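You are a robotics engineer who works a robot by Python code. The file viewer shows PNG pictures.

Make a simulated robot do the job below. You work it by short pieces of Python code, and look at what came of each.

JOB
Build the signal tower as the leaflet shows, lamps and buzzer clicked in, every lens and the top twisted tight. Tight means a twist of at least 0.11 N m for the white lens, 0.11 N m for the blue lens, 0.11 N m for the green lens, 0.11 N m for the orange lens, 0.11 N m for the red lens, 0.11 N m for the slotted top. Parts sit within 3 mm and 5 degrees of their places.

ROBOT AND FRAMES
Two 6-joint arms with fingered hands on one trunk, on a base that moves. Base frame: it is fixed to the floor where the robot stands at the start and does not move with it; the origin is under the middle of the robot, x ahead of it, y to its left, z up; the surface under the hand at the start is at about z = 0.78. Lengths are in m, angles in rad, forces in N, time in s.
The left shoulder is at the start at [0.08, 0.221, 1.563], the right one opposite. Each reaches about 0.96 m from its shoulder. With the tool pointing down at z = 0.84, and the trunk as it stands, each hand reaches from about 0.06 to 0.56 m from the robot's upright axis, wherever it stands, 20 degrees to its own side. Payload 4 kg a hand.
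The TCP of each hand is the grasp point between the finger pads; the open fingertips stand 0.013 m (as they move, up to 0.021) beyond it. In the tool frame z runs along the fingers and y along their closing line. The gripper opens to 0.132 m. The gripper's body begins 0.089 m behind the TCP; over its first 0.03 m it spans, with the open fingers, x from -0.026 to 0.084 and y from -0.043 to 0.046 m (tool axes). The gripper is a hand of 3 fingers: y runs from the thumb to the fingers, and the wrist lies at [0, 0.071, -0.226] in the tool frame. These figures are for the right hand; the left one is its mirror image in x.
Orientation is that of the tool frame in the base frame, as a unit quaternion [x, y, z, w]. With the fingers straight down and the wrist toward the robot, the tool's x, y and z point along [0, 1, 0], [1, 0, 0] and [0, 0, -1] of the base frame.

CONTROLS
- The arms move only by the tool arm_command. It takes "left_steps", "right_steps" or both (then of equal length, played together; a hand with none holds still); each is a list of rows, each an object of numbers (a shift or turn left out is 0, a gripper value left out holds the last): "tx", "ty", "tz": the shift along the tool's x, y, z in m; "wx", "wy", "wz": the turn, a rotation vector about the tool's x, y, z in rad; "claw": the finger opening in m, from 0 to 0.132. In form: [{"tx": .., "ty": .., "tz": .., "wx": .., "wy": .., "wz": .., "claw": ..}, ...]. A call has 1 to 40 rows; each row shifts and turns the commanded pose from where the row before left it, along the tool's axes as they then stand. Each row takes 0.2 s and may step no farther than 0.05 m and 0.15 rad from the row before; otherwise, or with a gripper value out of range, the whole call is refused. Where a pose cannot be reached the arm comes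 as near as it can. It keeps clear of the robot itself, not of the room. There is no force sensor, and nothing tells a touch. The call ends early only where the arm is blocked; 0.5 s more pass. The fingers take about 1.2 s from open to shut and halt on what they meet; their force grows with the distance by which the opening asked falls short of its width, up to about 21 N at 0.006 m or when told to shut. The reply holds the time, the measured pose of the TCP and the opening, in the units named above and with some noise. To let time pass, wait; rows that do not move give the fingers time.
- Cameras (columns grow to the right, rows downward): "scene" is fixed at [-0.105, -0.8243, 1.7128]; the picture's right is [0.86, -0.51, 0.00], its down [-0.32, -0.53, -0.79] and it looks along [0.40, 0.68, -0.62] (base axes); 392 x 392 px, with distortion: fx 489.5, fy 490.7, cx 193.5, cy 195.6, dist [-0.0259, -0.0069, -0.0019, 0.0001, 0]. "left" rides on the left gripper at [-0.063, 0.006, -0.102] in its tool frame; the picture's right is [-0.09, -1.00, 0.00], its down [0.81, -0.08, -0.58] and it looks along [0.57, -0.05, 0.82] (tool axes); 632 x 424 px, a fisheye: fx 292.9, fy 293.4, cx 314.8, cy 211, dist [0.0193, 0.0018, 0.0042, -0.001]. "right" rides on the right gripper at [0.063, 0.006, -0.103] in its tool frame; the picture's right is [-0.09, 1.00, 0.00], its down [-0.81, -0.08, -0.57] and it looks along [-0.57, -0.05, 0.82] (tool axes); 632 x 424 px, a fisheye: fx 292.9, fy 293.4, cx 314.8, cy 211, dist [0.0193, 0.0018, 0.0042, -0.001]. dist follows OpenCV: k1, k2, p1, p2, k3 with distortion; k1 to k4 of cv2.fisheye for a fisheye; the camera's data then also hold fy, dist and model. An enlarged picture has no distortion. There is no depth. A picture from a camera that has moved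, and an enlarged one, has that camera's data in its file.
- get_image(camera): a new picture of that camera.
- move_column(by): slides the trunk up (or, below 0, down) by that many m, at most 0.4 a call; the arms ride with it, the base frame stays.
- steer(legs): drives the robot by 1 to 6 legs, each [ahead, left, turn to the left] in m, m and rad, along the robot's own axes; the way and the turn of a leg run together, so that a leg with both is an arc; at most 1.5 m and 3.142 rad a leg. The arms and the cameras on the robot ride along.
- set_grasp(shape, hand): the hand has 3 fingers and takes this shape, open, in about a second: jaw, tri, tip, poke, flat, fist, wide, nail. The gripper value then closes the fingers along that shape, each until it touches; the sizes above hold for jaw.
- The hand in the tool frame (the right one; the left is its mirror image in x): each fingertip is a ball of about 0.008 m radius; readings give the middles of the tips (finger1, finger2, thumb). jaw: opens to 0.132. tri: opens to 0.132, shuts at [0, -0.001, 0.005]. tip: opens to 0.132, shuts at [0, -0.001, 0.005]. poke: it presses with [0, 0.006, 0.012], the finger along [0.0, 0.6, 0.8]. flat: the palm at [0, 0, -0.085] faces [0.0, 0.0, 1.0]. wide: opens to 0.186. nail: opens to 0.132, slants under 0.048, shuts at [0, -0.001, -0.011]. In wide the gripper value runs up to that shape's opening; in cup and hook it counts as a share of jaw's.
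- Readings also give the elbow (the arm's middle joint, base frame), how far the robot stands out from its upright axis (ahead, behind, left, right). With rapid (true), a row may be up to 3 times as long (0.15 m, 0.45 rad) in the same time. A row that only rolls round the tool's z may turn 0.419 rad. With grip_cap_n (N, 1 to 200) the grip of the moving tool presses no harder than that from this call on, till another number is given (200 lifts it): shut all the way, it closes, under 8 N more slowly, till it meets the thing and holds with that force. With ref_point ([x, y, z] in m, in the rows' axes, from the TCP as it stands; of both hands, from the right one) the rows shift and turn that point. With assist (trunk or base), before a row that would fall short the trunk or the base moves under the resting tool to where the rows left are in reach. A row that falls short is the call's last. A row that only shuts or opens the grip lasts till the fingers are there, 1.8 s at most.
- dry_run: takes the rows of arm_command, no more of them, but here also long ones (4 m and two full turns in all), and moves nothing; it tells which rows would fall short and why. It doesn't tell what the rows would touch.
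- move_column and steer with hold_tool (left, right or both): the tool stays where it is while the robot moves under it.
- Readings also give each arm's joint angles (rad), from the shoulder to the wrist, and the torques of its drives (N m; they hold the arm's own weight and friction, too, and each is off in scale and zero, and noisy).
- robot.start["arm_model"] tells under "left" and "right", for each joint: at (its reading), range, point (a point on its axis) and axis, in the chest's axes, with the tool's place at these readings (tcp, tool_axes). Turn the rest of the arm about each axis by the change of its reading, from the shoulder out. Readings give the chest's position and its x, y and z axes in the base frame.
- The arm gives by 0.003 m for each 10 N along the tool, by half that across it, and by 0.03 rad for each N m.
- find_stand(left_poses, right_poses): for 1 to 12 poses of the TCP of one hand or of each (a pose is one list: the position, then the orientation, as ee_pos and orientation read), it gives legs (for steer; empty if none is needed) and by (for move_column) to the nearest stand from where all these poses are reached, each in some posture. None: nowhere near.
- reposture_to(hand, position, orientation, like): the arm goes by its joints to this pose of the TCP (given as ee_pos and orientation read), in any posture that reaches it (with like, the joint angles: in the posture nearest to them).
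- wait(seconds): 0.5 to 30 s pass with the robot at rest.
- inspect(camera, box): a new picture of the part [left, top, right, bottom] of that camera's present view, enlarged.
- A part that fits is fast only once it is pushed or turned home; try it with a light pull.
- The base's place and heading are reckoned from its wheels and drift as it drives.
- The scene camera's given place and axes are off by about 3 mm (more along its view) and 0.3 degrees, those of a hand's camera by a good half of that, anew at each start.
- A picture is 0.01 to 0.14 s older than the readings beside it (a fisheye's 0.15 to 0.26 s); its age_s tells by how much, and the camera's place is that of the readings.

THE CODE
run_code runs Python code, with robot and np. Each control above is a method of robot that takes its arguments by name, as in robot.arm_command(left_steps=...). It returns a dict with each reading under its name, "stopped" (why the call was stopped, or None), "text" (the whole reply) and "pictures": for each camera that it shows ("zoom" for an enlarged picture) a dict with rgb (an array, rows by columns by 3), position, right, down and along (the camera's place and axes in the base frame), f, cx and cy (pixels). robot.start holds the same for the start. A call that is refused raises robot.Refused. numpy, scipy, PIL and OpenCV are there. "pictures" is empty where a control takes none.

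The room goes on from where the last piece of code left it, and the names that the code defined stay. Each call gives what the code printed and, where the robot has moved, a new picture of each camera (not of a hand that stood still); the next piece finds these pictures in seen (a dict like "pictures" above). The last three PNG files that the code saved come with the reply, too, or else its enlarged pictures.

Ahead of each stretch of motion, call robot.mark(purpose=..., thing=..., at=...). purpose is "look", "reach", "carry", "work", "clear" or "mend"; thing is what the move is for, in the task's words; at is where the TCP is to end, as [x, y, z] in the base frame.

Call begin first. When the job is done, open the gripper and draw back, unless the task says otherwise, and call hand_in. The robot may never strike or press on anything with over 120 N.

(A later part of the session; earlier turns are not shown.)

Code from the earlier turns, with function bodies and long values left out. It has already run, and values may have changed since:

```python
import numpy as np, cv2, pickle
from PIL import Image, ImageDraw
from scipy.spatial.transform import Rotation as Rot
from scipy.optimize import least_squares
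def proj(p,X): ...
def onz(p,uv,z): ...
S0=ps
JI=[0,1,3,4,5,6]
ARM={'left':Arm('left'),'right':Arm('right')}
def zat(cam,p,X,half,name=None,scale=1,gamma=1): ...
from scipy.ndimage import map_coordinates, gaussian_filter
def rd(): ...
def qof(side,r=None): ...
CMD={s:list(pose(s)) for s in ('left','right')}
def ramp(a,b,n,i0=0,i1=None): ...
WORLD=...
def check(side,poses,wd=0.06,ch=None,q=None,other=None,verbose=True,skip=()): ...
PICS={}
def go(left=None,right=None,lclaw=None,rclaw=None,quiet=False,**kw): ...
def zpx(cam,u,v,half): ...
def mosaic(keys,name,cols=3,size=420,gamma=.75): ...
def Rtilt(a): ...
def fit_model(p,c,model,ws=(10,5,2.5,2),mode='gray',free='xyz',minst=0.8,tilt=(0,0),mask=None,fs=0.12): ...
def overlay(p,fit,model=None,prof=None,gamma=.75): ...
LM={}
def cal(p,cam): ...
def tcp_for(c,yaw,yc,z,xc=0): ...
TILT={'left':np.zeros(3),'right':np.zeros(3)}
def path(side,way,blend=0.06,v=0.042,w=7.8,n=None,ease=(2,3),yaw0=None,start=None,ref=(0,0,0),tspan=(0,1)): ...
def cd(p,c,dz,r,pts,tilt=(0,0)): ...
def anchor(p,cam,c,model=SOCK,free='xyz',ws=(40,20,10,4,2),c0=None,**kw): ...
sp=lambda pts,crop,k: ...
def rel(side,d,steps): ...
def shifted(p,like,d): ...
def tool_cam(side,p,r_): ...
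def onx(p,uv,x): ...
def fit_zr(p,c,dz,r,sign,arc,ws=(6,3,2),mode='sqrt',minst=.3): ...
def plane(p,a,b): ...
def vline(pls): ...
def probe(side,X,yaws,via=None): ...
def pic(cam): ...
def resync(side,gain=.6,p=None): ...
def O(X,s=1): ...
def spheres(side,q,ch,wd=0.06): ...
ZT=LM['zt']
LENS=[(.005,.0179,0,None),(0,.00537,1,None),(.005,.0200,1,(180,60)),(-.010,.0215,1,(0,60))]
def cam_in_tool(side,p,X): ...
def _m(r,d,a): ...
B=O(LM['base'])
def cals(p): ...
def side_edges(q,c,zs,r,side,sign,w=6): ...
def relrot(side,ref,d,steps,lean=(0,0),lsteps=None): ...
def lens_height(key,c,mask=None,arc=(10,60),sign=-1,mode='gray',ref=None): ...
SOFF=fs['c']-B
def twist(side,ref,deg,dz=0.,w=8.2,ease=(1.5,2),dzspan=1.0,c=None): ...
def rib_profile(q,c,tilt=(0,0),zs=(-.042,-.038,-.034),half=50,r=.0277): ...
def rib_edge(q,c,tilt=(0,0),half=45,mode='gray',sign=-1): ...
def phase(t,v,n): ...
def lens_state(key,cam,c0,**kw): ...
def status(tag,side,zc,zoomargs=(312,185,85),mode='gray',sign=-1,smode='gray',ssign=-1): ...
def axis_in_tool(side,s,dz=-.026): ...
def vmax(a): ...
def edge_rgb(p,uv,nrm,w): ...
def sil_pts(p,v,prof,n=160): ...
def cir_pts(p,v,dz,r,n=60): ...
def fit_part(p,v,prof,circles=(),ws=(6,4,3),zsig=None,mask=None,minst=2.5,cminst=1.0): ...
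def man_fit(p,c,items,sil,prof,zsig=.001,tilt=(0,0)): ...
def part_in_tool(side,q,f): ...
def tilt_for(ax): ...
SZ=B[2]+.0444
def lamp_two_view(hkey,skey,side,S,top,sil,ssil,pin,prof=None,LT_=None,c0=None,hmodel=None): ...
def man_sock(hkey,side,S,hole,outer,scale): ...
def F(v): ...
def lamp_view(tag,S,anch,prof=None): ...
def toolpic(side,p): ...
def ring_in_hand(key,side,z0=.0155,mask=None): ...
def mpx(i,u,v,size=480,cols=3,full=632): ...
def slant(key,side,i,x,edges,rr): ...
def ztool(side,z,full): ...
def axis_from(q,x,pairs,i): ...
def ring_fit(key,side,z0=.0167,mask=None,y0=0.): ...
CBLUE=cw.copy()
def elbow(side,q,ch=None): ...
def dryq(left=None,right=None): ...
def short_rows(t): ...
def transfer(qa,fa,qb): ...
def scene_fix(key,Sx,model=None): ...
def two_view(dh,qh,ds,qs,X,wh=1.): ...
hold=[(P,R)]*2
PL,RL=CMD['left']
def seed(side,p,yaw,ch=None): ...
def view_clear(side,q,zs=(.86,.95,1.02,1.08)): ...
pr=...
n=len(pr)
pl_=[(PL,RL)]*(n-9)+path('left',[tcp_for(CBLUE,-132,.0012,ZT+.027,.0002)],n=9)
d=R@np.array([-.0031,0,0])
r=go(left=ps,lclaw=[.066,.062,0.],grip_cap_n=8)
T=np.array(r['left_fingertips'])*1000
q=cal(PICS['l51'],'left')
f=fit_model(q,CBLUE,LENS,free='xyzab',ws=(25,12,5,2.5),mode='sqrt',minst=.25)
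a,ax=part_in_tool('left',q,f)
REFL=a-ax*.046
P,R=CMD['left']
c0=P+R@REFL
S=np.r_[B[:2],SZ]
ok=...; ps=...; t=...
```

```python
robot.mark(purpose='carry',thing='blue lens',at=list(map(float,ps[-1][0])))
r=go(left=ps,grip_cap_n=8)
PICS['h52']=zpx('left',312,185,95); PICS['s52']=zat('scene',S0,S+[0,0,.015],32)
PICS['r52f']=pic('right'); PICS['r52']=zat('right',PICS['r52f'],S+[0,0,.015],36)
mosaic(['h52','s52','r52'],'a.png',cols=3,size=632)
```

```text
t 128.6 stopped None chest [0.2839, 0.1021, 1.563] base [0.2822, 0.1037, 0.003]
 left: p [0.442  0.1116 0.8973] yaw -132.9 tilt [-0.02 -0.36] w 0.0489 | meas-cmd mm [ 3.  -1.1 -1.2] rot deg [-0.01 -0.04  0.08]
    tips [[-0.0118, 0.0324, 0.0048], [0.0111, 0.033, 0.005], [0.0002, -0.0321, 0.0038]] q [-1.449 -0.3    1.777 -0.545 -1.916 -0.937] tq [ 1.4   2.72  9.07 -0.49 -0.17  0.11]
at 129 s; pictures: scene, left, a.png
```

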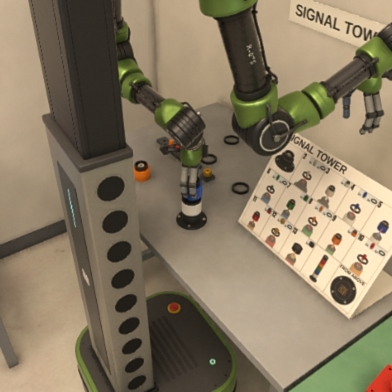

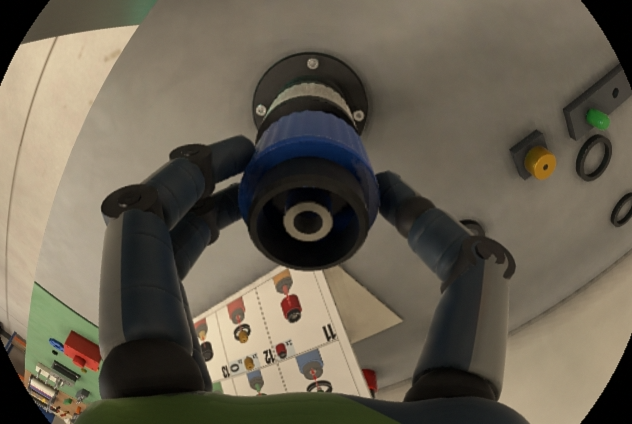

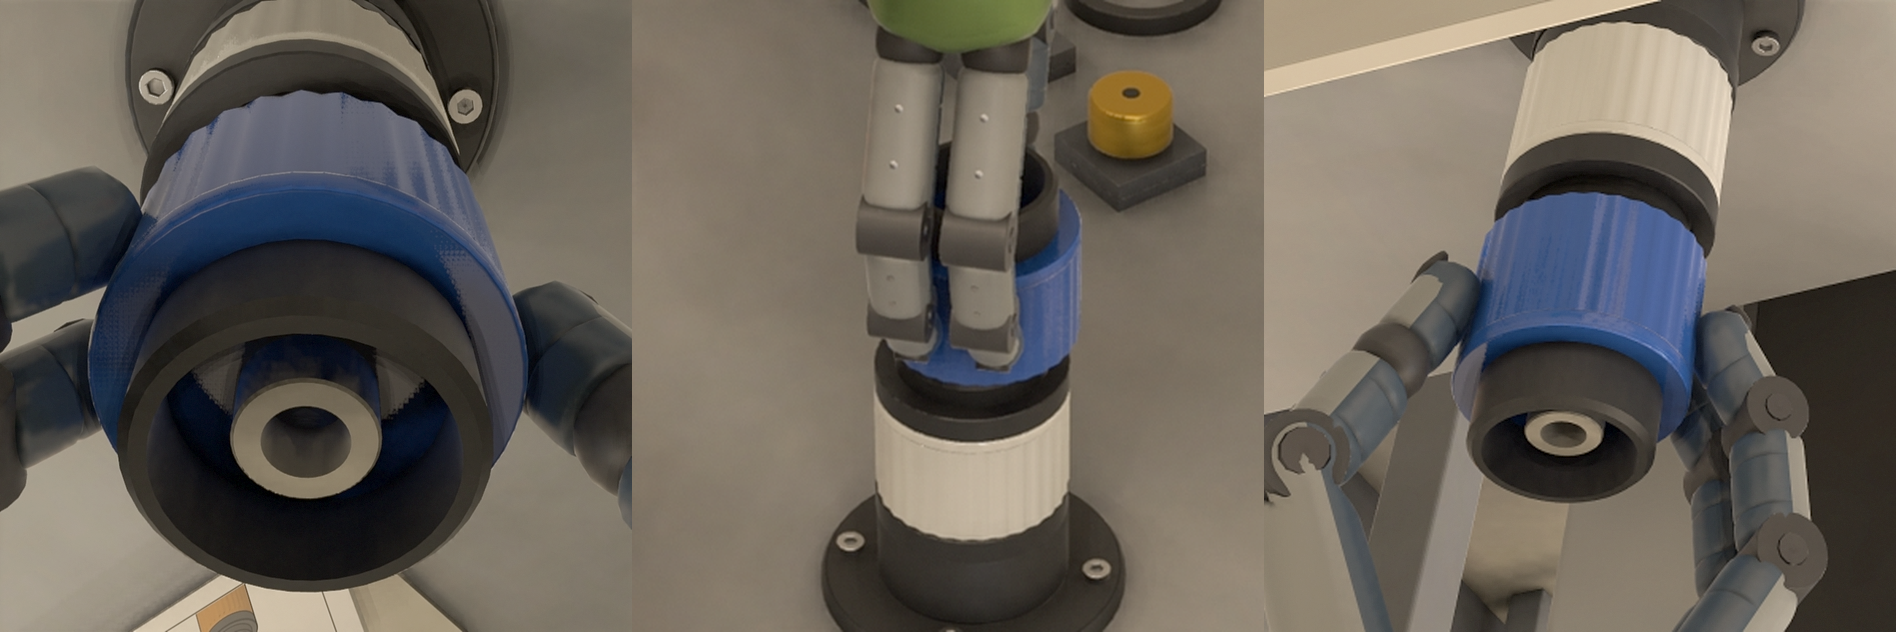

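```python
src='''
def _arc(p,v,dz,r,a0,h,n=50):
    d=np.array(p['position'])[:2]-v[:2]; t=np.arctan2(d[1],d[0])+np.radians(a0+np.linspace(-h,h,n)); Rt=Rtilt(v[3:])
    X=lambda t:np.stack([r*np.cos(t),r*np.sin(t),np.full(len(t),dz)],1)@Rt.T+v[:3]
    P=proj(p,X(t)); T=proj(p,X(t+.01))-proj(p,X(t-.01)); T/=np.linalg.norm(T,axis=1)[:,None]; return P,np.stack([T[:,1],-T[:,0]],1)
def _side(p,v,z0,z1,r,sg,n=30):
    Rt=Rtilt(v[3:]); o=Rt.T@(np.array(p['position'])-v[:3]); t=np.arctan2(o[1],o[0])+sg*np.arccos(r/np.hypot(o[0],o[1]))
    X=np.stack([np.full(n,r*np.cos(t)),np.full(n,r*np.sin(t)),np.linspace(z0,z1,n)],1)@Rt.T+v[:3]
    P=proj(p,X); T=P[-1]-P[0]; T/=np.linalg.norm(T); return P,np.tile([T[1],-T[0]],(n,1))
def feats(p,v,M):
    out=[(_arc(p,v,*m[1:]) if m[0]=='a' else _side(p,v,*m[1:])) for m in M]
    return np.vstack([o[0] for o in out]),np.vstack([o[1] for o in out])
def fit_cyl(p,c,M,ws=(10,6,4,3),tilt=(0,0),free_tilt=False,depth=None,minst=1.,search=0.):
    """arcs ('a',dz,r,centre,half) and sides ('s',z0,z1,r,sign); moves across the view ray only, unless depth (sigma, m) is given"""
    c=np.array(c,float); a=c-p['position']; D=np.linalg.norm(a); a/=D; e1=np.cross(a,[0,0,1.]); e1/=np.linalg.norm(e1); e2=np.cross(e1,a); k=D/p['f']*1000
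    def V(x): return np.r_[c+(x[0]*e1+x[1]*e2+x[2]*a)/1000,np.array(tilt)+x[3:]/30]
    x=np.zeros(5); H,W=p['rgb'].shape[:2]
    if search:
        if '_m' not in p:
            g=[gaussian_filter(16*np.sqrt(p['rgb'][...,i].astype(float)),1.5) for i in range(3)]; p['_m']=[np.gradient(y) for y in g]
        P,N=feats(p,V(x),M); J=[(feats(p,V(np.eye(5)[i]),M)[0]-P) for i in (0,1)]; best=(-1,0,0)
        for u in np.arange(-search,search+.01,.25):
            for w in np.arange(-search,search+.01,.25):
                Q=P+J[0]*u+J[1]*w; I=(np.clip(Q[:,1].round().astype(int),0,H-1),np.clip(Q[:,0].round().astype(int),0,W-1))
                s=np.minimum(np.sqrt(sum((gx[I]*N[:,0]+gy[I]*N[:,1])**2 for gy,gx in p['_m'])),8).mean()
                if s>best[0]: best=(s,u,w)
        x[:2]=best[1:]
    idx=[0,1]+([2] if depth else [])+([3,4] if free_tilt else [])
    for w in ws:
        P,N=feats(p,V(x),M); e,st,ok=edge_rgb(p,P,N,w); ok&=(st>minst)&(P[:,0]>3)&(P[:,1]>3)&(P[:,0]<W-3)&(P[:,1]<H-3)
        def f(y):
            u=x.copy(); u[idx]=y; P2,N2=feats(p,V(u),M); r=((e-P2)*N2).sum(1)[ok]*k
            return np.r_[r,np.full(25,u[2]/(depth*1000)*.02)] if depth else r
        s=least_squares(f,x[idx],loss='cauchy',f_scale=.12*max(1,w/4),diff_step=None,x_scale=1.); x[idx]=s.x
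    v=V(x); return dict(c=v[:3],tilt=v[3:],E=[e[ok]],q=float(np.median(np.abs(s.fun))),n=int(ok.sum()),inl=float((np.abs(s.fun)<.3).sum()/len(P)),M=M)
def draw(p,fits,gamma=.7):
    im=Image.fromarray((255*(p['rgb']/255.)**gamma).astype(np.uint8)); d=ImageDraw.Draw(im)
    for f,col in zip(fits,[(0,255,255),(255,255,0),(0,255,0)]):
        for e in f['E']:
            for u,v in e: d.point((round(u),round(v)),fill=(255,0,255))
        for u,v in feats(p,np.r_[f['c'],f['tilt']],f['M'])[0][::4]: d.ellipse([u-1,v-1,u+1,v+1],fill=col)
    return dict(rgb=(255*(np.array(im)/255.)**(1/.75)).astype(np.uint8))
def views(L,X):
    A=np.zeros((3,3)); b=np.zeros(3); K=[]
    for d,q,w in L:
        a=X-q['position']; a/=np.linalg.norm(a); M=np.eye(3)-np.outer(a,a); A+=w*M; b+=w*M@d; K.append((M,d))
    x=np.linalg.solve(A,b); print('views mm',(x*1000).round(2),'miss',[float(round(np.linalg.norm(M@(x-d))*1000,2)) for M,d in K]); return x
def calv(key,cam):
    if cam!='scene': return cal(PICS[key],cam)
    s=cals(PICS[key]); s['position']=s['position']-SOFF; return s
def pr_fit(tag,f,X): print(' ',tag,((f['c']-X)*1000).round(2),'lean',np.degrees(f['tilt']).round(1),'q %.3f n %d inl %.2f'%(f['q'],f['n'],f['inl']))
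'''
open('lib9.py','w').write(src); exec(src)
TW=[('a',-.010,.0279,0,70),('s',-.043,-.014,.0277,1),('s',-.043,-.014,.0277,-1)]
LTOP=[('a',.005,.0179,0,180),('a',0,.00537,0,180),('a',-.01,.0215,0,55),('a',.004,.0212,180,60)]
LB=[('a',-.046,.0277,0,60)]
X0=S+[.003,0,.010+.046]
ql_=calv('h52','left'); qs_=calv('s52','scene'); qr_=calv('r52','right')
tl=fit_cyl(ql_,S,[('a',-.010,.0279,0,55)],search=3); ll=fit_cyl(ql_,X0,LTOP,search=3,free_tilt=True,depth=.003)
tr=fit_cyl(qr_,S,TW,search=4); lr=fit_cyl(qr_,X0,LTOP+LB,search=4,free_tilt=True)
ts=fit_cyl(qs_,S,TW,search=3,ws=(5,3,2)); ls=fit_cyl(qs_,X0,[('a',-.046,.0277,20,50),('s',-.043,-.014,.0277,1),('a',-.01,.0215,45,25)],search=3,ws=(5,3,2))
for t,f in (('tl',tl),('ll',ll),('tr',tr),('lr',lr),('ts',ts),('ls',ls)): pr_fit(t,f,S)
d=views([(ll['c']-tl['c'],ql_,1),(lr['c']-tr['c'],qr_,1),(ls['c']-ts['c'],qs_,1)],X0)
mosaic([draw(ql_,[tl,ll]),draw(qs_,[ts,ls]),draw(qr_,[tr,lr])],'a.png',cols=3,size=632)
```

```text
tl [ 1.82 -1.8   1.09] lean [0. 0.] q 0.045 n 47 inl 0.92
  ll [ 4.95 -2.25 55.11] lean [ 0.1 -0.3] q 0.031 n 195 inl 1.10
  tr [-0.35 -1.44 -0.53] lean [0. 0.] q 0.285 n 107 inl 0.59
  lr [ 2.27 -1.79 55.64] lean [ 0.5 -0.5] q 0.119 n 242 inl 0.80
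  ts [ 1.21 -0.57  0.16] lean [0. 0.] q 0.006 n 100 inl 0.70
  ls [ 3.84 -1.01 55.39] lean [0. 0.] q 0.108 n 116 inl 0.71
views mm [ 2.38 -0.12 55.48] miss [0.33, 0.44, 0.47]
at 129 s; pictures: a.png
```

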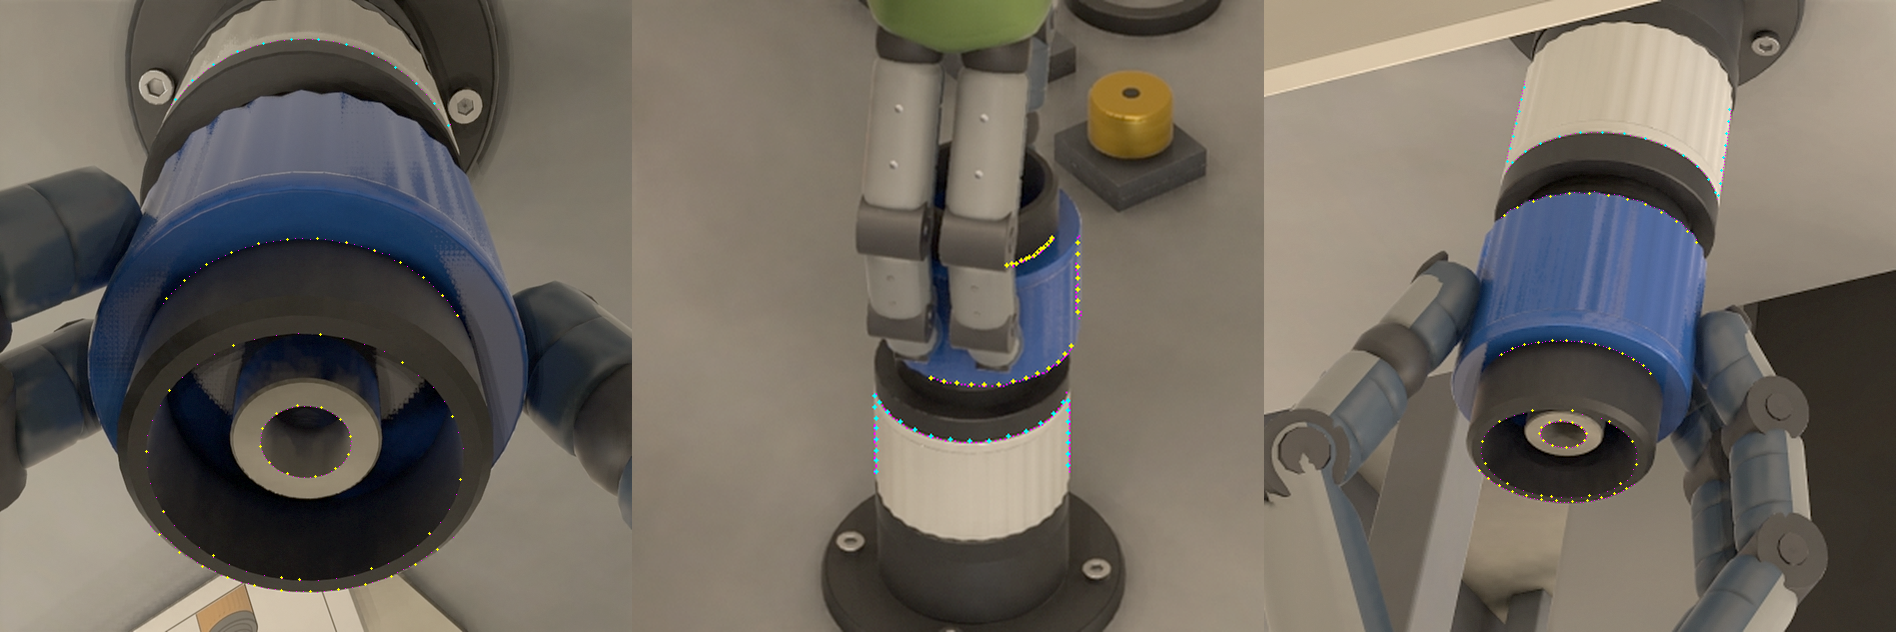

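```python
def lower_turn(side,ref,d,steps,dyaw=0.,lean=(0,0)):
    p,R=CMD[side]; c=p+R@ref; out=[]
    for s in steps:
        Ri=Rot.from_rotvec([0,0,np.radians(dyaw*s[0])]).as_matrix()@Rtilt(np.radians(lean)*s[0])@R; out.append((c+np.array(d)*np.array(s)-Ri@ref,Ri))
    return out
REFL=np.array([.0004,.0021,.0253])
steps=[(.6,.6,.05),(1,1,.2),(1,1,.45),(1,1,.75),(1,1,1)]
ps=lower_turn('left',REFL,[-d[0],-d[1],-(d[2]-.0468+.0008)],steps,dyaw=4,lean=(-.2,.3))
check('left',ps,wd=.056,skip=('blue','tower')); ok,t=dryq(left=ps); print(ok,t)
def look_lens(tag,S,z,side='left',other='right',arc=TW):
    X0=S+[0,0,z]
    PICS['h'+tag]=zpx(side,312,185,95); PICS['s'+tag]=zat('scene',S0,S+[0,0,.015],32); pf=pic(other); PICS['o'+tag]=zat(other,pf,S+[0,0,.015],36)
    ql=calv('h'+tag,side); qs=calv('s'+tag,'scene'); qr=calv('o'+tag,other)
    tl=fit_cyl(ql,S,[('a',-.010,.0279,0,55)],search=3); ll=fit_cyl(ql,X0,LTOP,search=4,free_tilt=True,depth=.003)
    tr=fit_cyl(qr,S,TW,search=4); lr=fit_cyl(qr,X0,LTOP+LB,search=4,free_tilt=True)
    ts=fit_cyl(qs,S,TW,search=3,ws=(5,3,2)); ls=fit_cyl(qs,X0,[('a',-.046,.0277,0,60)],search=3,ws=(5,3,2))
    for t,f in (('tl',tl),('ll',ll),('tr',tr),('lr',lr),('ts',ts),('ls',ls)): pr_fit(t,f,S)
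    d=views([(ll['c']-tl['c'],ql,1),(lr['c']-tr['c'],qr,1),(ls['c']-ts['c'],qs,.5)],X0); print('  in tool',(cam_in_tool(side,ql,ll['c'])*1000).round(1))
    mosaic([draw(ql,[tl,ll]),draw(qs,[ts,ls]),draw(qr,[tr,lr])],'a.png',cols=3,size=632)
    return dict(d=d,ql=ql,qs=qs,qr=qr,ll=ll,lr=lr,ls=ls,tl=tl,tr=tr,ts=ts)
if ok:
    robot.mark(purpose='carry',thing='blue lens',at=list(map(float,ps[-1][0])))
    r=go(left=ps,grip_cap_n=8)
    V=look_lens('53',S,.0468)
```

```text
left: n=5 ikerr 0.0000 margin 0.066 (5, 1) maxdq 0.04 qend [-1.45 -0.3   1.75 -0.51 -1.92 -0.85] {}
True every row is in reach
t 129.8 stopped None chest [0.284, 0.1024, 1.5631] base [0.2822, 0.1037, 0.003]
 left: p [0.4405 0.1135 0.8896] yaw -128.8 tilt [ 0.39 -0.62] w 0.0488 | meas-cmd mm [4.1 0.5 0.5] rot deg [ 0.02 -0.2   0.21]
    tips [[-0.0118, 0.0324, 0.0048], [0.0111, 0.033, 0.005], [-0.0003, -0.0334, 0.0043]] q [-1.456 -0.29   1.742 -0.513 -1.929 -0.85 ] tq [ 1.15  3.64  8.43 -0.23 -0.02  0.07]
  tl [ 1.95 -0.84  1.01] lean [0. 0.] q 0.058 n 50 inl 0.98
  ll [ 1.98 -1.43 45.95] lean [-0.2 -0.4] q 0.031 n 192 inl 1.08
  tr [-0.25 -1.21 -0.5 ] lean [0. 0.] q 0.288 n 107 inl 0.55
  lr [-1.02 -1.22 47.31] lean [ 0.3 -0.3] q 0.119 n 238 inl 0.78
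  ts [ 1.22 -0.58  0.16] lean [0. 0.] q 0.013 n 100 inl 0.70
  ls [ 0.85 -0.76 46.5 ] lean [0. 0.] q 0.101 n 50 inl 1.00
views mm [-1.12  0.12 47.1 ] miss [0.25, 0.42, 0.95]
  in tool [  1.    2.2 -20.2]
at 130 s; pictures: scene, left, a.png
```

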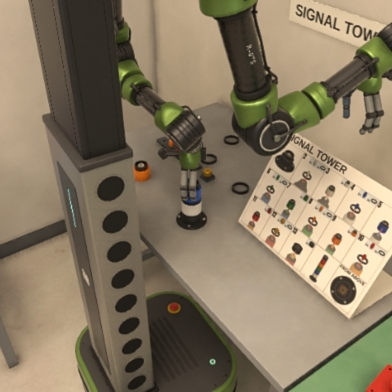

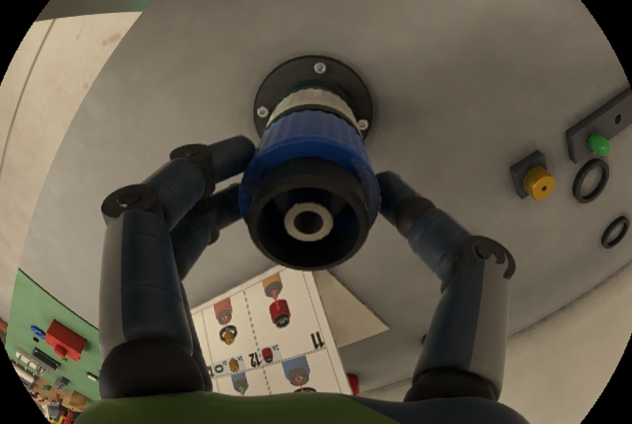

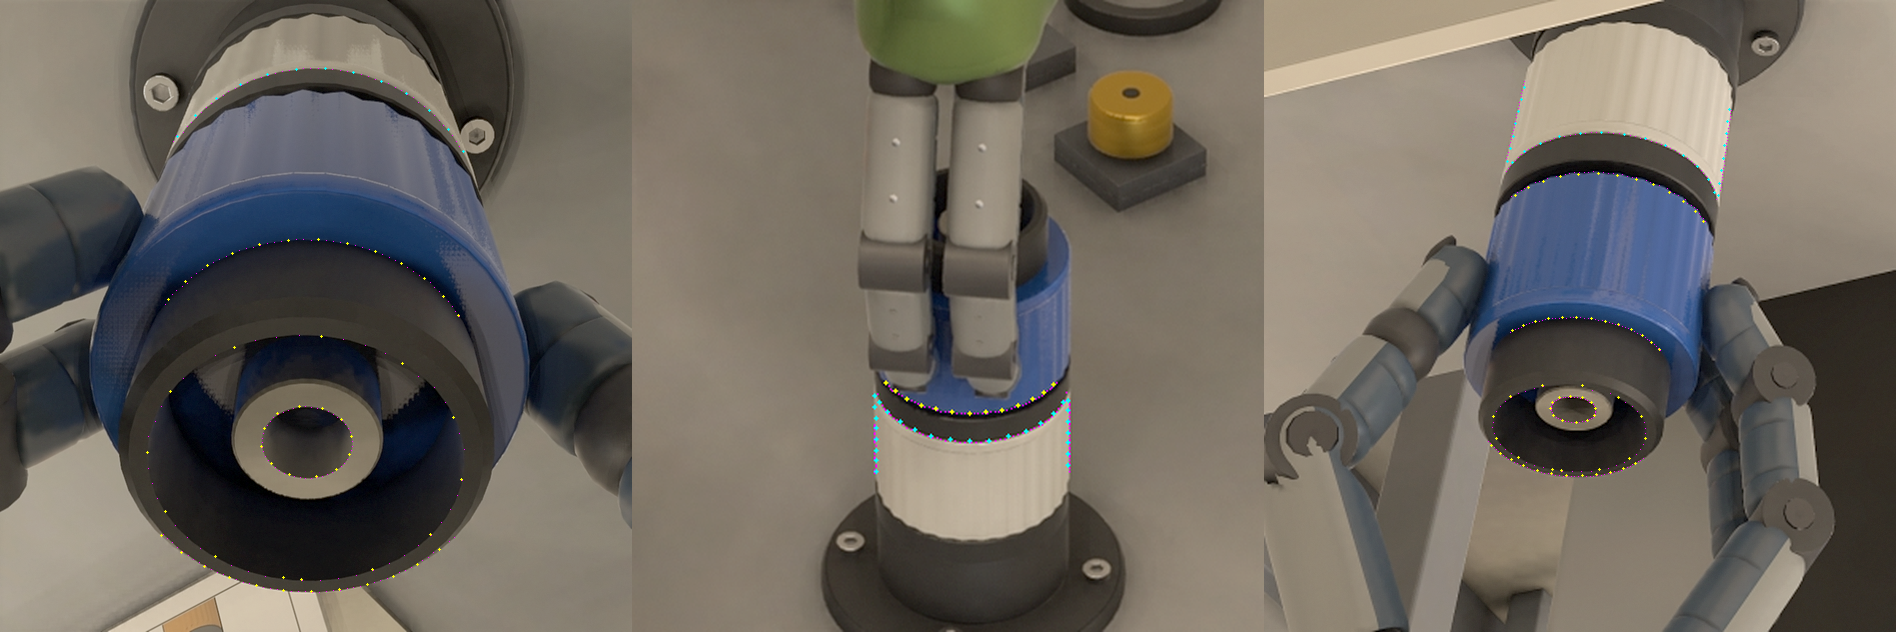

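```python
def rib_phase(q,c,half=45):
    P,N=_arc(q,np.r_[c,0,0],-.046,.0277,0,half,360); e,st,ok=edge_rgb(q,P,N,7); X=onz(q,e[ok],c[2]-.046)-c
    d=q['position'][:2]-c[:2]; a0=np.arctan2(d[1],d[0]); t=(np.arctan2(X[:,1],X[:,0])-a0+np.pi)%(2*np.pi)-np.pi; v=np.hypot(X[:,0],X[:,1])*1000
    k=np.abs(v-np.median(v))<1.2; ph,amp=phase(t[k],v[k],30); return ph,amp,np.degrees(a0)
def tz_torque(side,r=None):
    """torque about the tool axis implied by the three wrist drives"""
    r=r or rd(); q=qof(side,r); t,R,Ps,As=ARM[side].fk(q,True); tq=np.array(r[side+'_joint torques'])[JI]; return tq[3:].round(2),(As[3:]@R[:,2]).round(2)
def ribs(V):
    a=rib_phase(V['ql'],V['ll']['c']-Rtilt(V['ll']['tilt'])@[0,0,.046]+[0,0,.046]); b=rib_phase(V['qr'],V['lr']['c']-Rtilt(V['lr']['tilt'])@[0,0,.046]+[0,0,.046])
    print('  ribs: in hand %.2f (amp %.2f) | in the room by hand cam %.2f, by other cam %.2f (amp %.2f)'%(a[0]%12,a[1],(a[0]+a[2])%12,(b[0]+b[2])%12,b[1]))
ribs(V); print(tz_torque('left'))
AX=np.array([.0009,.0022,.005])
ps=twist('left',AX,-111,dz=-.0019); check('left',ps,wd=.056,skip=('blue','tower')); ok,t=dryq(left=ps); print(ok,t)
if ok:
    robot.mark(purpose='work',thing='blue lens',at=list(map(float,ps[-1][0])))
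    r=go(left=ps,grip_cap_n=8)
    V=look_lens('54',S,.0452); ribs(V); print(tz_torque('left'))
```

```text
ribs: in hand 5.23 (amp 0.23) | in the room by hand cam 5.67, by other cam 5.78 (amp 0.21)
(array([-0.23, -0.02,  0.07]), array([-0.13,  0.48, -0.77]))
left: n=16 ikerr 0.0000 margin 0.105 (5, 0) maxdq 0.23 qend [-1.29 -0.56  1.91 -0.23 -0.68 -2.77] {}
True every row is in reach
t 133.5 stopped None chest [0.2839, 0.1022, 1.5635] base [0.2822, 0.1037, 0.003]
 left: p [0.4408 0.109  0.8877] yaw 120.3 tilt [-0.45  0.35] w 0.0487 | meas-cmd mm [ 3.1 -0.2  0.5] rot deg [ 0.3  -0.22  0.27]
    tips [[-0.0119, 0.0326, 0.006], [0.0111, 0.033, 0.005], [0.0007, -0.0314, 0.0046]] q [-1.295 -0.559  1.909 -0.25  -0.693 -2.747] tq [ 1.14 -1.29 11.16  0.11  0.82  0.23]
  tl [ 3.08 -0.52 -1.23] lean [0. 0.] q 0.052 n 49 inl 0.98
  ll [ 3.18 -0.16 44.84] lean [-0.2 -0.2] q 0.030 n 197 inl 1.10
  tr [ 0.66 -0.6  -1.22] lean [0. 0.] q 0.292 n 107 inl 0.50
  lr [ 0.79 -0.42 43.75] lean [0.2 0.1] q 0.088 n 209 inl 0.74
  ts [ 1.22 -0.58  0.15] lean [0. 0.] q 0.015 n 98 inl 0.70
  ls [ 0.9  -0.71 44.99] lean [0. 0.] q 0.111 n 50 inl 1.00
views mm [-0.31  0.11 44.92] miss [0.34, 0.32, 0.23]
  in tool [  0.6   2.4 -19.9]
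  ribs: in hand 6.32 (amp 0.21) | in the room by hand cam 3.24, by other cam 4.38 (amp 0.16)
(array([0.11, 0.82, 0.23]), array([-0.21,  0.25, -0.77]))
at 134 s; pictures: scene, left, a.png
```

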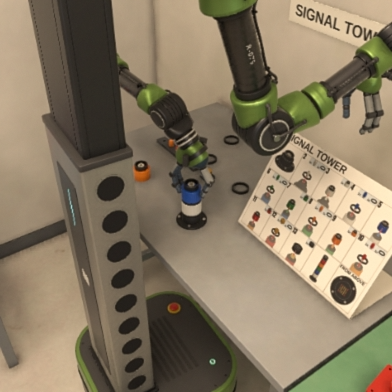

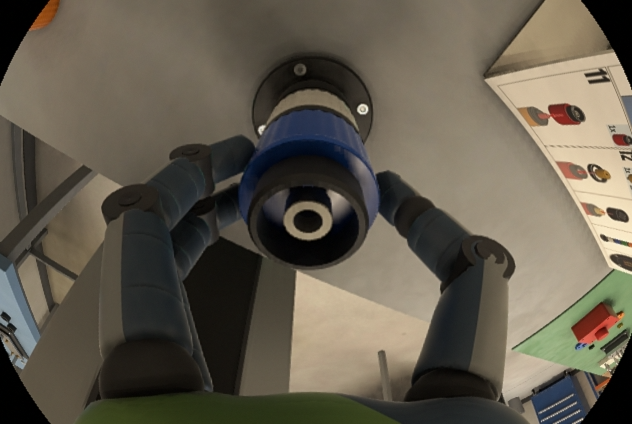

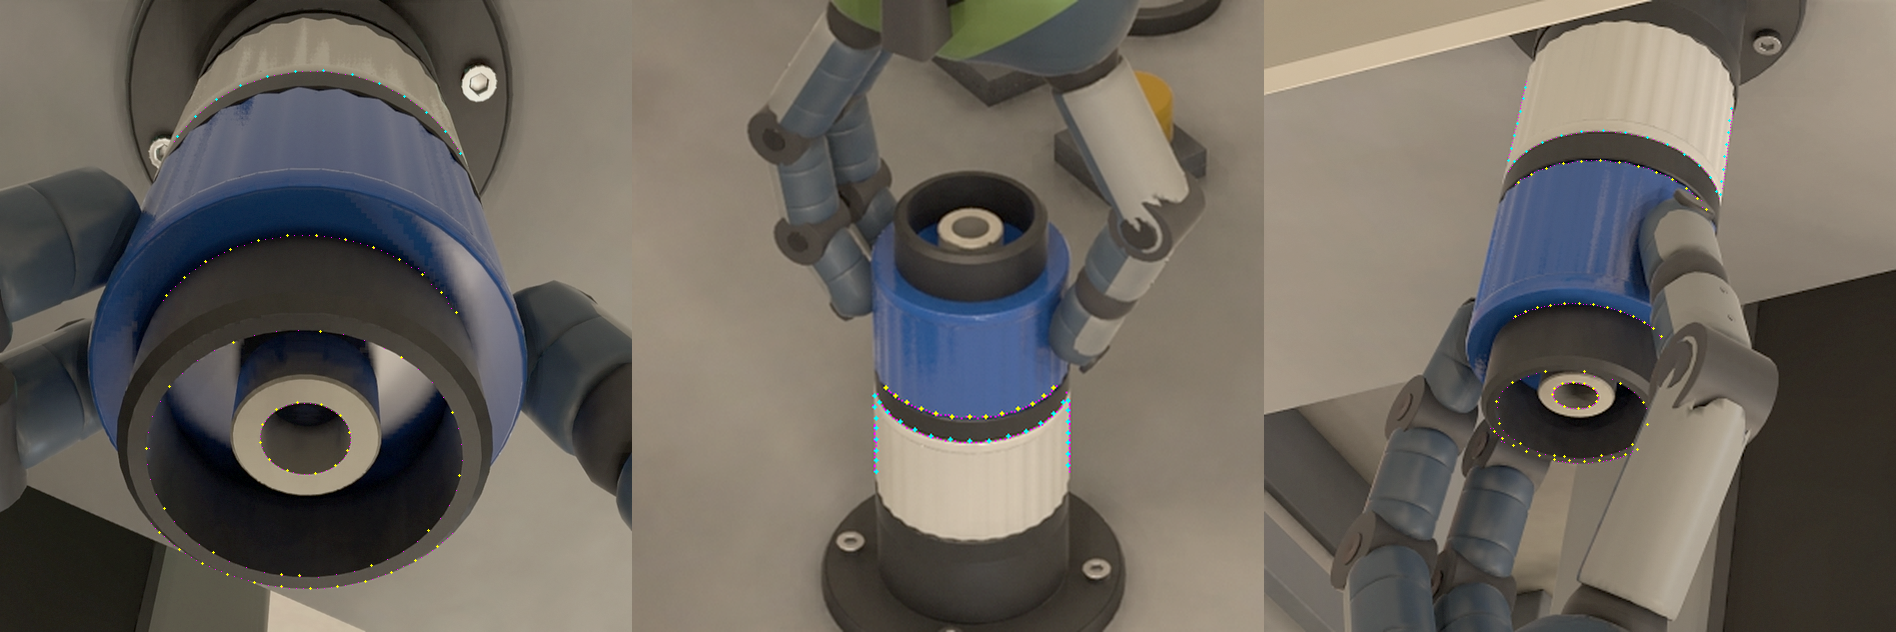

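```python
def stroke_rows(side,back,fwd,dz,AXo=(.0005,.0018,.005),wopen=.066):
    P,R=CMD[side]; save=[P.copy(),R.copy()]; AXo=np.array(AXo)
    a=[(P,R)]+twist(side,AXo,back,w=8.4); CMD[side]=list(a[-1]); b=twist(side,AXo,-fwd,dz=dz,dzspan=.75); CMD[side]=save
    cl=[wopen]*(len(a)-2)+[.063,.060]+[0.]*(1+len(b)); return a+[a[-1]]+b,cl
ps,cl=stroke_rows('left',80,73,-.0007); check('left',ps,wd=.066,skip=('blue','tower')); ok,t=dryq(left=ps); print(ok,t,len(ps))
if ok:
    robot.mark(purpose='work',thing='blue lens',at=list(map(float,ps[-1][0])))
    r=go(left=ps,lclaw=cl,grip_cap_n=8)
    V=look_lens('55',S,.0444); ribs(V); print(tz_torque('left'))
    r=go(left=twist('left',np.array([.0005,.0018,.005]),-6.5,w=4),grip_cap_n=8)
    V=look_lens('56',S,.0444); ribs(V); print(tz_torque('left'))
```

```text
left: n=25 ikerr 0.0000 margin 0.235 (6, 0) maxdq 0.26 qend [-1.33 -0.56  1.9  -0.38 -0.73 -2.52] {}
True every row is in reach 25
t 140.9 stopped None chest [0.2842, 0.1013, 1.5629] base [0.2822, 0.1037, 0.003]
 left: p [0.4401 0.1073 0.8866] yaw 127.7 tilt [-0.98  0.03] w 0.0485 | meas-cmd mm [ 2.3 -2.1  0.1] rot deg [0.06 0.31 0.7 ]
    tips [[-0.012, 0.0352, 0.0057], [0.0111, 0.033, 0.005], [0.0007, -0.0314, 0.0046]] q [-1.342 -0.548  1.902 -0.391 -0.749 -2.499] tq [ 1.67 -1.14 11.19 -1.46  0.65 -0.72]
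  tl [ 1.97 -0.58 -0.6 ] lean [0. 0.] q 0.038 n 49 inl 0.98
  ll [ 2.   -0.45 43.39] lean [ 0.  -0.3] q 0.030 n 200 inl 1.12
  tr [ 0.63 -0.53 -1.13] lean [0. 0.] q 0.272 n 108 inl 0.55
  lr [ 0.73 -0.32 43.12] lean [ 0.1 -0. ] q 0.062 n 186 inl 0.65
  ts [ 1.19 -0.62  0.09] lean [0. 0.] q 0.004 n 99 inl 0.70
  ls [ 0.73 -0.82 43.95] lean [0. 0.] q 0.116 n 50 inl 0.80
views mm [-0.13  0.18 43.92] miss [0.15, 0.23, 0.35]
  in tool [ -1.3   2.7 -19.9]
  ribs: in hand 1.62 (amp 0.19) | in the room by hand cam 5.28, by other cam 4.88 (amp 0.26)
(array([-1.46,  0.65, -0.72]), array([-0.21,  0.39, -0.77]))
t 141.9 stopped None chest [0.2843, 0.1015, 1.5629] base [0.2823, 0.1037, 0.003]
 left: p [0.4401 0.1072 0.8866] yaw 121.3 tilt [-0.86  0.11] w 0.0487 | meas-cmd mm [ 2.4 -2.   0.1] rot deg [0.08 0.19 0.82]
    tips [[-0.0114, 0.0336, 0.005], [0.0111, 0.033, 0.005], [0.0007, -0.0314, 0.0046]] q [-1.3   -0.553  1.906 -0.264 -0.696 -2.714] tq [ 0.87 -0.72  9.65 -0.9   0.73 -0.54]
  tl [ 2.24 -1.22 -0.64] lean [0. 0.] q 0.035 n 50 inl 0.98
  ll [ 2.18 -0.82 43.59] lean [-0.2  0. ] q 0.029 n 200 inl 1.12
  tr [ 0.68 -0.39 -1.1 ] lean [0. 0.] q 0.309 n 108 inl 0.49
  lr [ 0.78 -0.18 43.16] lean [0.3 0. ] q 0.076 n 212 inl 0.75
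  ts [ 1.18 -0.61  0.09] lean [0. 0.] q 0.012 n 99 inl 0.70
  ls [ 0.74 -0.81 43.96] lean [0. 0.] q 0.121 n 50 inl 0.80
views mm [-0.29  0.28 43.87] miss [0.03, 0.17, 0.32]
  in tool [ -0.8   3.2 -19.9]
  ribs: in hand 7.32 (amp 0.22) | in the room by hand cam 4.68, by other cam 5.67 (amp 0.27)
(array([-0.9 ,  0.73, -0.54]), array([-0.21,  0.27, -0.77]))
at 142 s; pictures: scene, a.png
```

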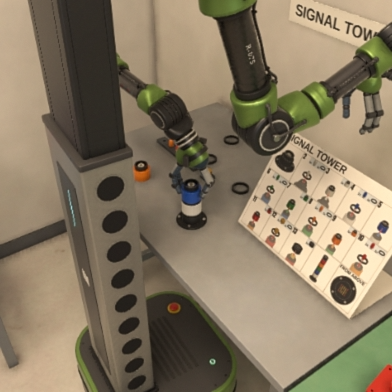

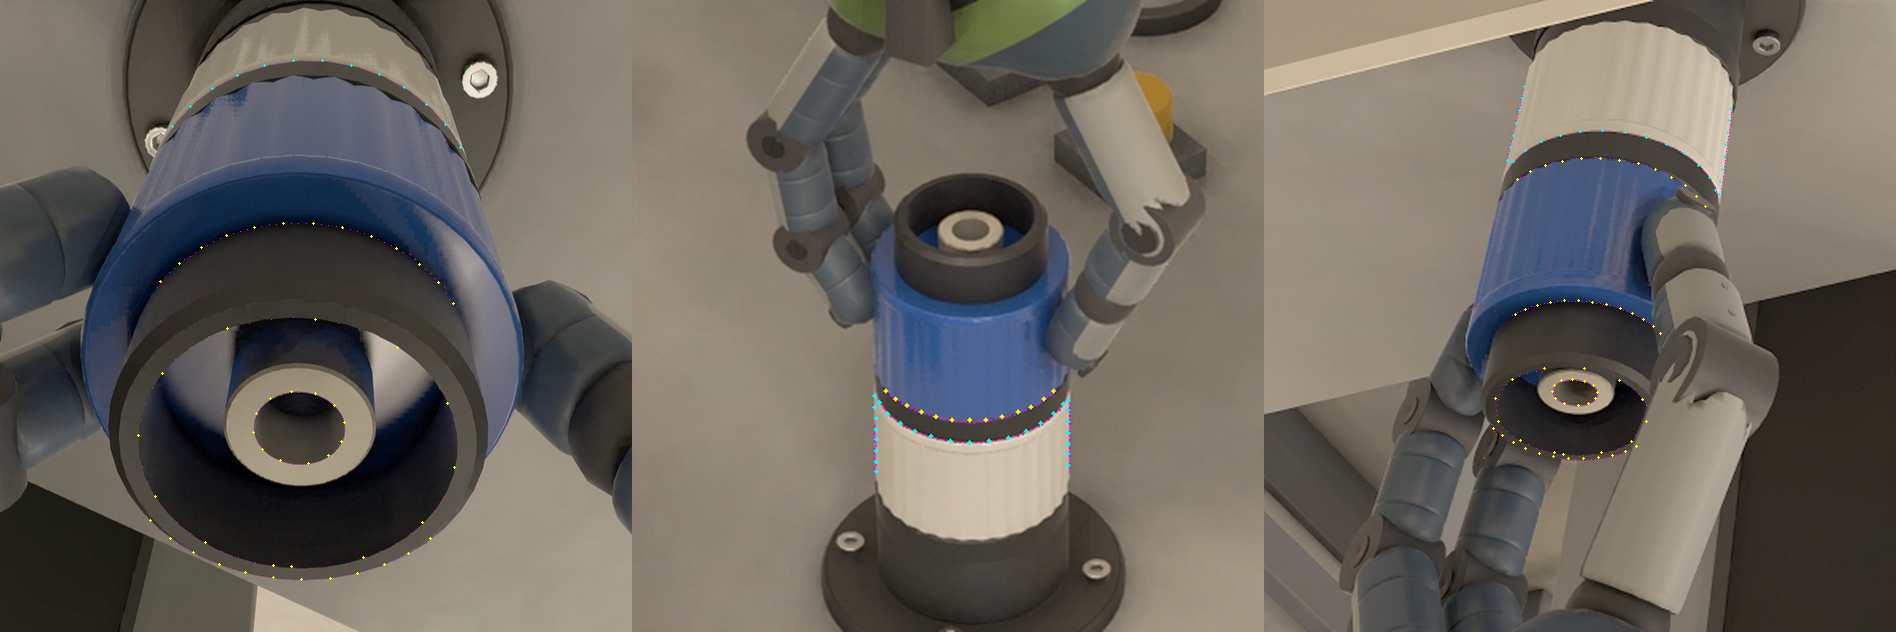

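```python
SZ2=SZ+.0440; WORLD['tower'][2]=SZ2+.005; WORLD['cyl'].pop('blue',None)
REFP=np.array([-.0005,.002,.0216]); LG=np.r_[O(LM['lg'])[:2],.7925]; print(LG)
P,R=CMD['left']; hold=[(P,R)]*2; TILT['left']=np.radians([-5.5,0,0]); c0=P+R@REFP
way=[(c0[0],c0[1],SZ2+.022,-236),(.50,.21,SZ2+.02,-190),(LG[0],LG[1],LG[2]+.04,-155)]
ps=hold+path('left',way,blend=[.012,.06],ref=REFP,ease=(2,4),tspan=(.3,1)); n=len(ps)
check('left',ps,wd=.066); ok,t=dryq(left=ps); print(ok,t,n); print([np.round((p-np.r_[B[:2],SZ2])*1000).tolist() for p,R in ps[:9]])
```

```text
[0.5835 0.3399 0.7925]
left: n=17 ikerr 0.0000 margin 0.258 (6, 0) maxdq 0.22 qend [ 0.01 -0.48  1.78 -0.34 -0.77 -2.53] {'lg': (0.038, 'finger', 15), 'buz': (0.055, 'finger', 16), 'tower': (0.004, 'finger', 0)}
True every row is in reach 17
[[-0.0, -1.0, -21.0], [-0.0, -1.0, -21.0], [-0.0, -1.0, -10.0], [-0.0, -1.0, 21.0], [6.0, 8.0, 43.0], [17.0, 24.0, 43.0], [27.0, 41.0, 43.0], [38.0, 58.0, 42.0], [49.0, 74.0, 42.0]]
at 142 s; pictures: scene
```

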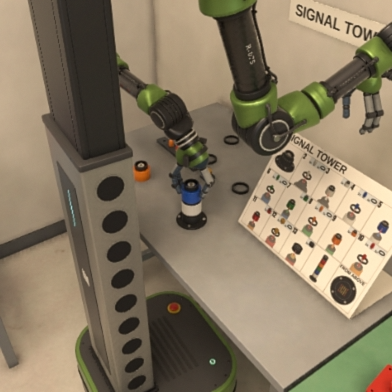

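```python
cl=[.066]*9+ramp(.066,.036,n-9,0,4)
robot.mark(purpose='reach',thing='green lamp',at=list(map(float,ps[-1][0])))
r=go(left=ps,lclaw=cl)
def lamp_hover(tag,X,side='left'):
    p=resync(side,.0); PICS['h'+tag]=zat(side,p,X+[0,0,.01],36); q=cal(PICS['h'+tag],side)
    M=[('a',.021,.0056,0,180),('s',.002,.016,.008,1),('s',.002,.016,.008,-1),('a',.0006,.008,0,70),('a',.0167,.008,180,50)]
    f=fit_cyl(q,X,M,search=5,ws=(12,8,5,4),depth=.003); pr_fit('lamp',f,X)
    a=cam_in_tool(side,q,f['c']); print('in tool',(a*1000).round(1)); mosaic([draw(q,[f])],'a.png',cols=1,size=632); return q,f,a
q,f,a=lamp_hover('57',LG)
```

```text
t 146.6 stopped None chest [0.2843, 0.1018, 1.5632] base [0.2822, 0.1037, 0.003]
 left: p [0.5895 0.3398 0.8546] yaw -154.9 tilt [-4.91 -2.17] w 0.0356 | meas-cmd mm [ 2.1 -1.4  0.8] rot deg [ 0.16 -0.07  0.1 ]
    tips [[-0.0125, 0.0256, 0.0046], [0.0117, 0.0258, 0.0062], [0.0007, -0.0274, 0.0045]] q [-0.014 -0.48   1.782 -0.365 -0.782 -2.494] tq [ 0.29  0.22  8.58 -0.44  0.32  0.16]
left err mm [ 2.1 -1.4  0.8] [ 1.6 -2.1  1.3]
  lamp [1.04 1.56 1.18] lean [0. 0.] q 0.079 n 205 inl 1.10
in tool [-3.7 -2.4 61.3]
at 147 s; pictures: scene, left, a.png
```

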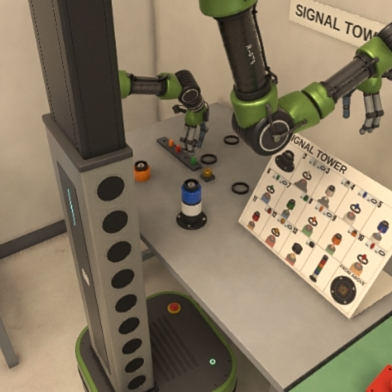

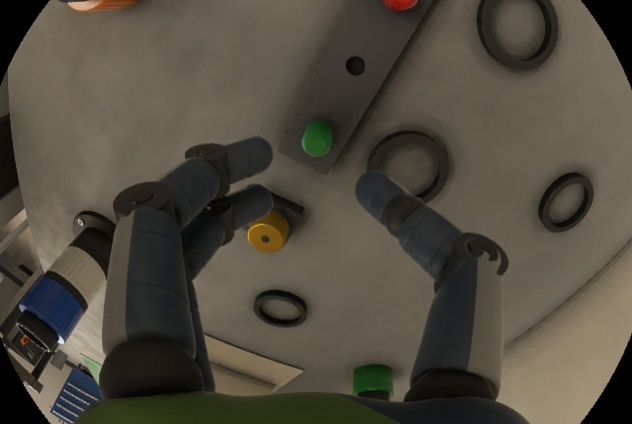

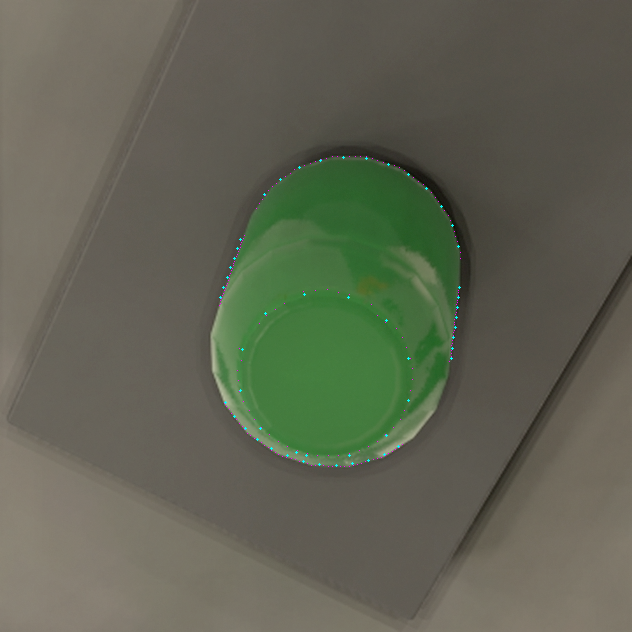

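```python
TG=np.array([.0003,.0016,.0215]); P,R=CMD['left']; d=R@(a-TG); print(d)
ps=rel('left',d,[(.3,.3,.1),(.75,.75,.35),(1,1,.65),(1,1,.88),(1,1,1),(1,1,1),(1,1,1)])
robot.mark(purpose='reach',thing='green lamp',at=list(map(float,ps[-1][0])))
r=go(left=ps,lclaw=[None]*6+[0.],grip_cap_n=15)
PICS['h58']=zpx('left',310,185,42); mosaic(['h58'],'a.png',cols=1,size=700)
```

```text
[-0.0015  0.0037 -0.04  ]
t 149.7 stopped None chest [0.2843, 0.1018, 1.5632] base [0.2822, 0.1037, 0.003]
 left: p [0.5876 0.3451 0.8132] yaw -154.9 tilt [-5.   -2.11] w 0.0061 | meas-cmd mm [ 1.7  0.2 -0.6] rot deg [0.22 0.03 0.09]
    tips [[-0.0121, 0.0078, 0.006], [0.0125, 0.0123, 0.0049], [-0.0002, -0.0146, 0.0049]] q [ 0.007 -0.438  1.63  -0.398 -0.674 -2.461] tq [ 0.38  0.33  8.56 -0.28  0.24  0.17]
at 150 s; pictures: scene, left, a.png
```

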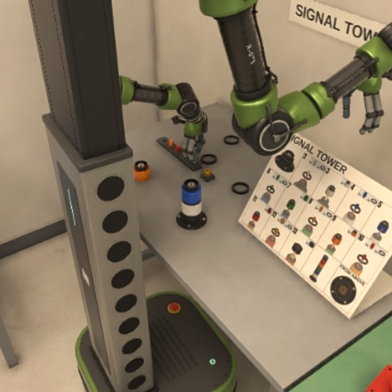

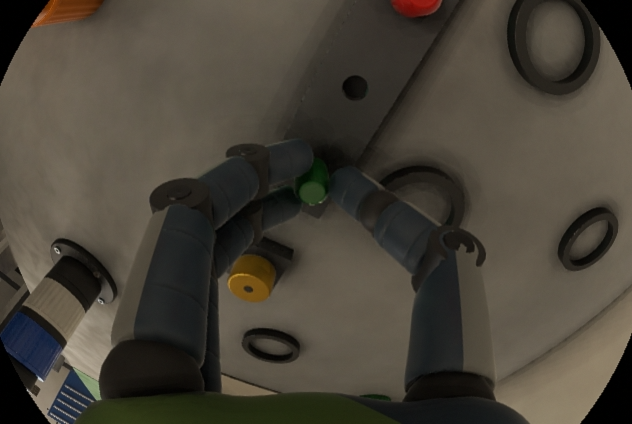

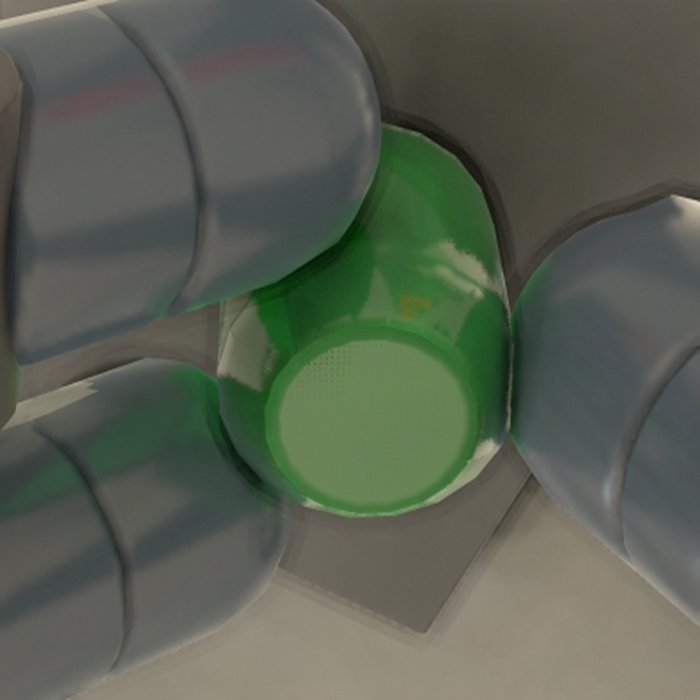

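```python
S=np.r_[B[:2],SZ2]; REFP=np.array([.0006,.0012,.0212]); P,R=CMD['left']; c0=P+R@REFP
way=[(c0[0],c0[1],c0[2]+.035,-155),(.53,.25,SZ2+.03,-158),(S[0],S[1],SZ2+.034,-158),(S[0],S[1],SZ2+.022,-158)]
ps=path('left',way,blend=[.015,.07,.012],ref=REFP,ease=(3,4))
check('left',ps,wd=.01,skip=('lg',)); ok,t=dryq(left=ps); print(ok,t); print([np.round((p+R@REFP-c0)*1000).tolist() for p,R in ps[:4]],[np.round((p+R@REFP-S)*1000).tolist() for p,R in ps[-6:]])
if ok:
    robot.mark(purpose='carry',thing='green lamp',at=list(map(float,ps[-1][0])))
    r=go(left=ps,grip_cap_n=15); WORLD['cyl'].pop('lg',None)
    PICS['h59']=zpx('left',310,172,48); PICS['s59']=zat('scene',S0,S+[0,0,.012],32); pf=pic('right'); PICS['o59']=zat('right',pf,S+[0,0,.012],36)
    mosaic(['h59','s59','o59'],'a.png',cols=3,size=632)
```

```text
left: n=12 ikerr 0.0000 margin 0.258 (5, 10) maxdq 0.25 qend [-1.42 -0.41  2.03 -0.59 -1.74 -1.4 ] {'buz': (0.045, 'finger', 0), 'tower': (0.022, 'finger', 11)}
True every row is in reach
[[0.0, 0.0, 7.0], [-0.0, -1.0, 28.0], [-10.0, -18.0, 56.0], [-25.0, -43.0, 86.0]] [[65.0, 98.0, 30.0], [42.0, 63.0, 32.0], [22.0, 33.0, 33.0], [7.0, 11.0, 34.0], [0.0, 0.0, 27.0], [0.0, 0.0, 22.0]]
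t 152.6 stopped None chest [0.2845, 0.1017, 1.5632] base [0.2822, 0.1037, 0.003]
 left: p [0.4443 0.1099 0.9506] yaw -157.5 tilt [-5.02 -1.74] w 0.0075 | meas-cmd mm [ 3.6 -2.6  0.4] rot deg [ 0.36 -0.06  0.51]
    tips [[-0.0113, 0.0053, 0.0046], [0.0122, 0.0114, 0.0058], [0.0003, -0.0122, 0.0037]] q [-1.422 -0.394  2.018 -0.597 -1.758 -1.398] tq [ 0.92  1.62  9.1  -0.47 -0.02  0.07]
at 153 s; pictures: scene, left, a.png
```

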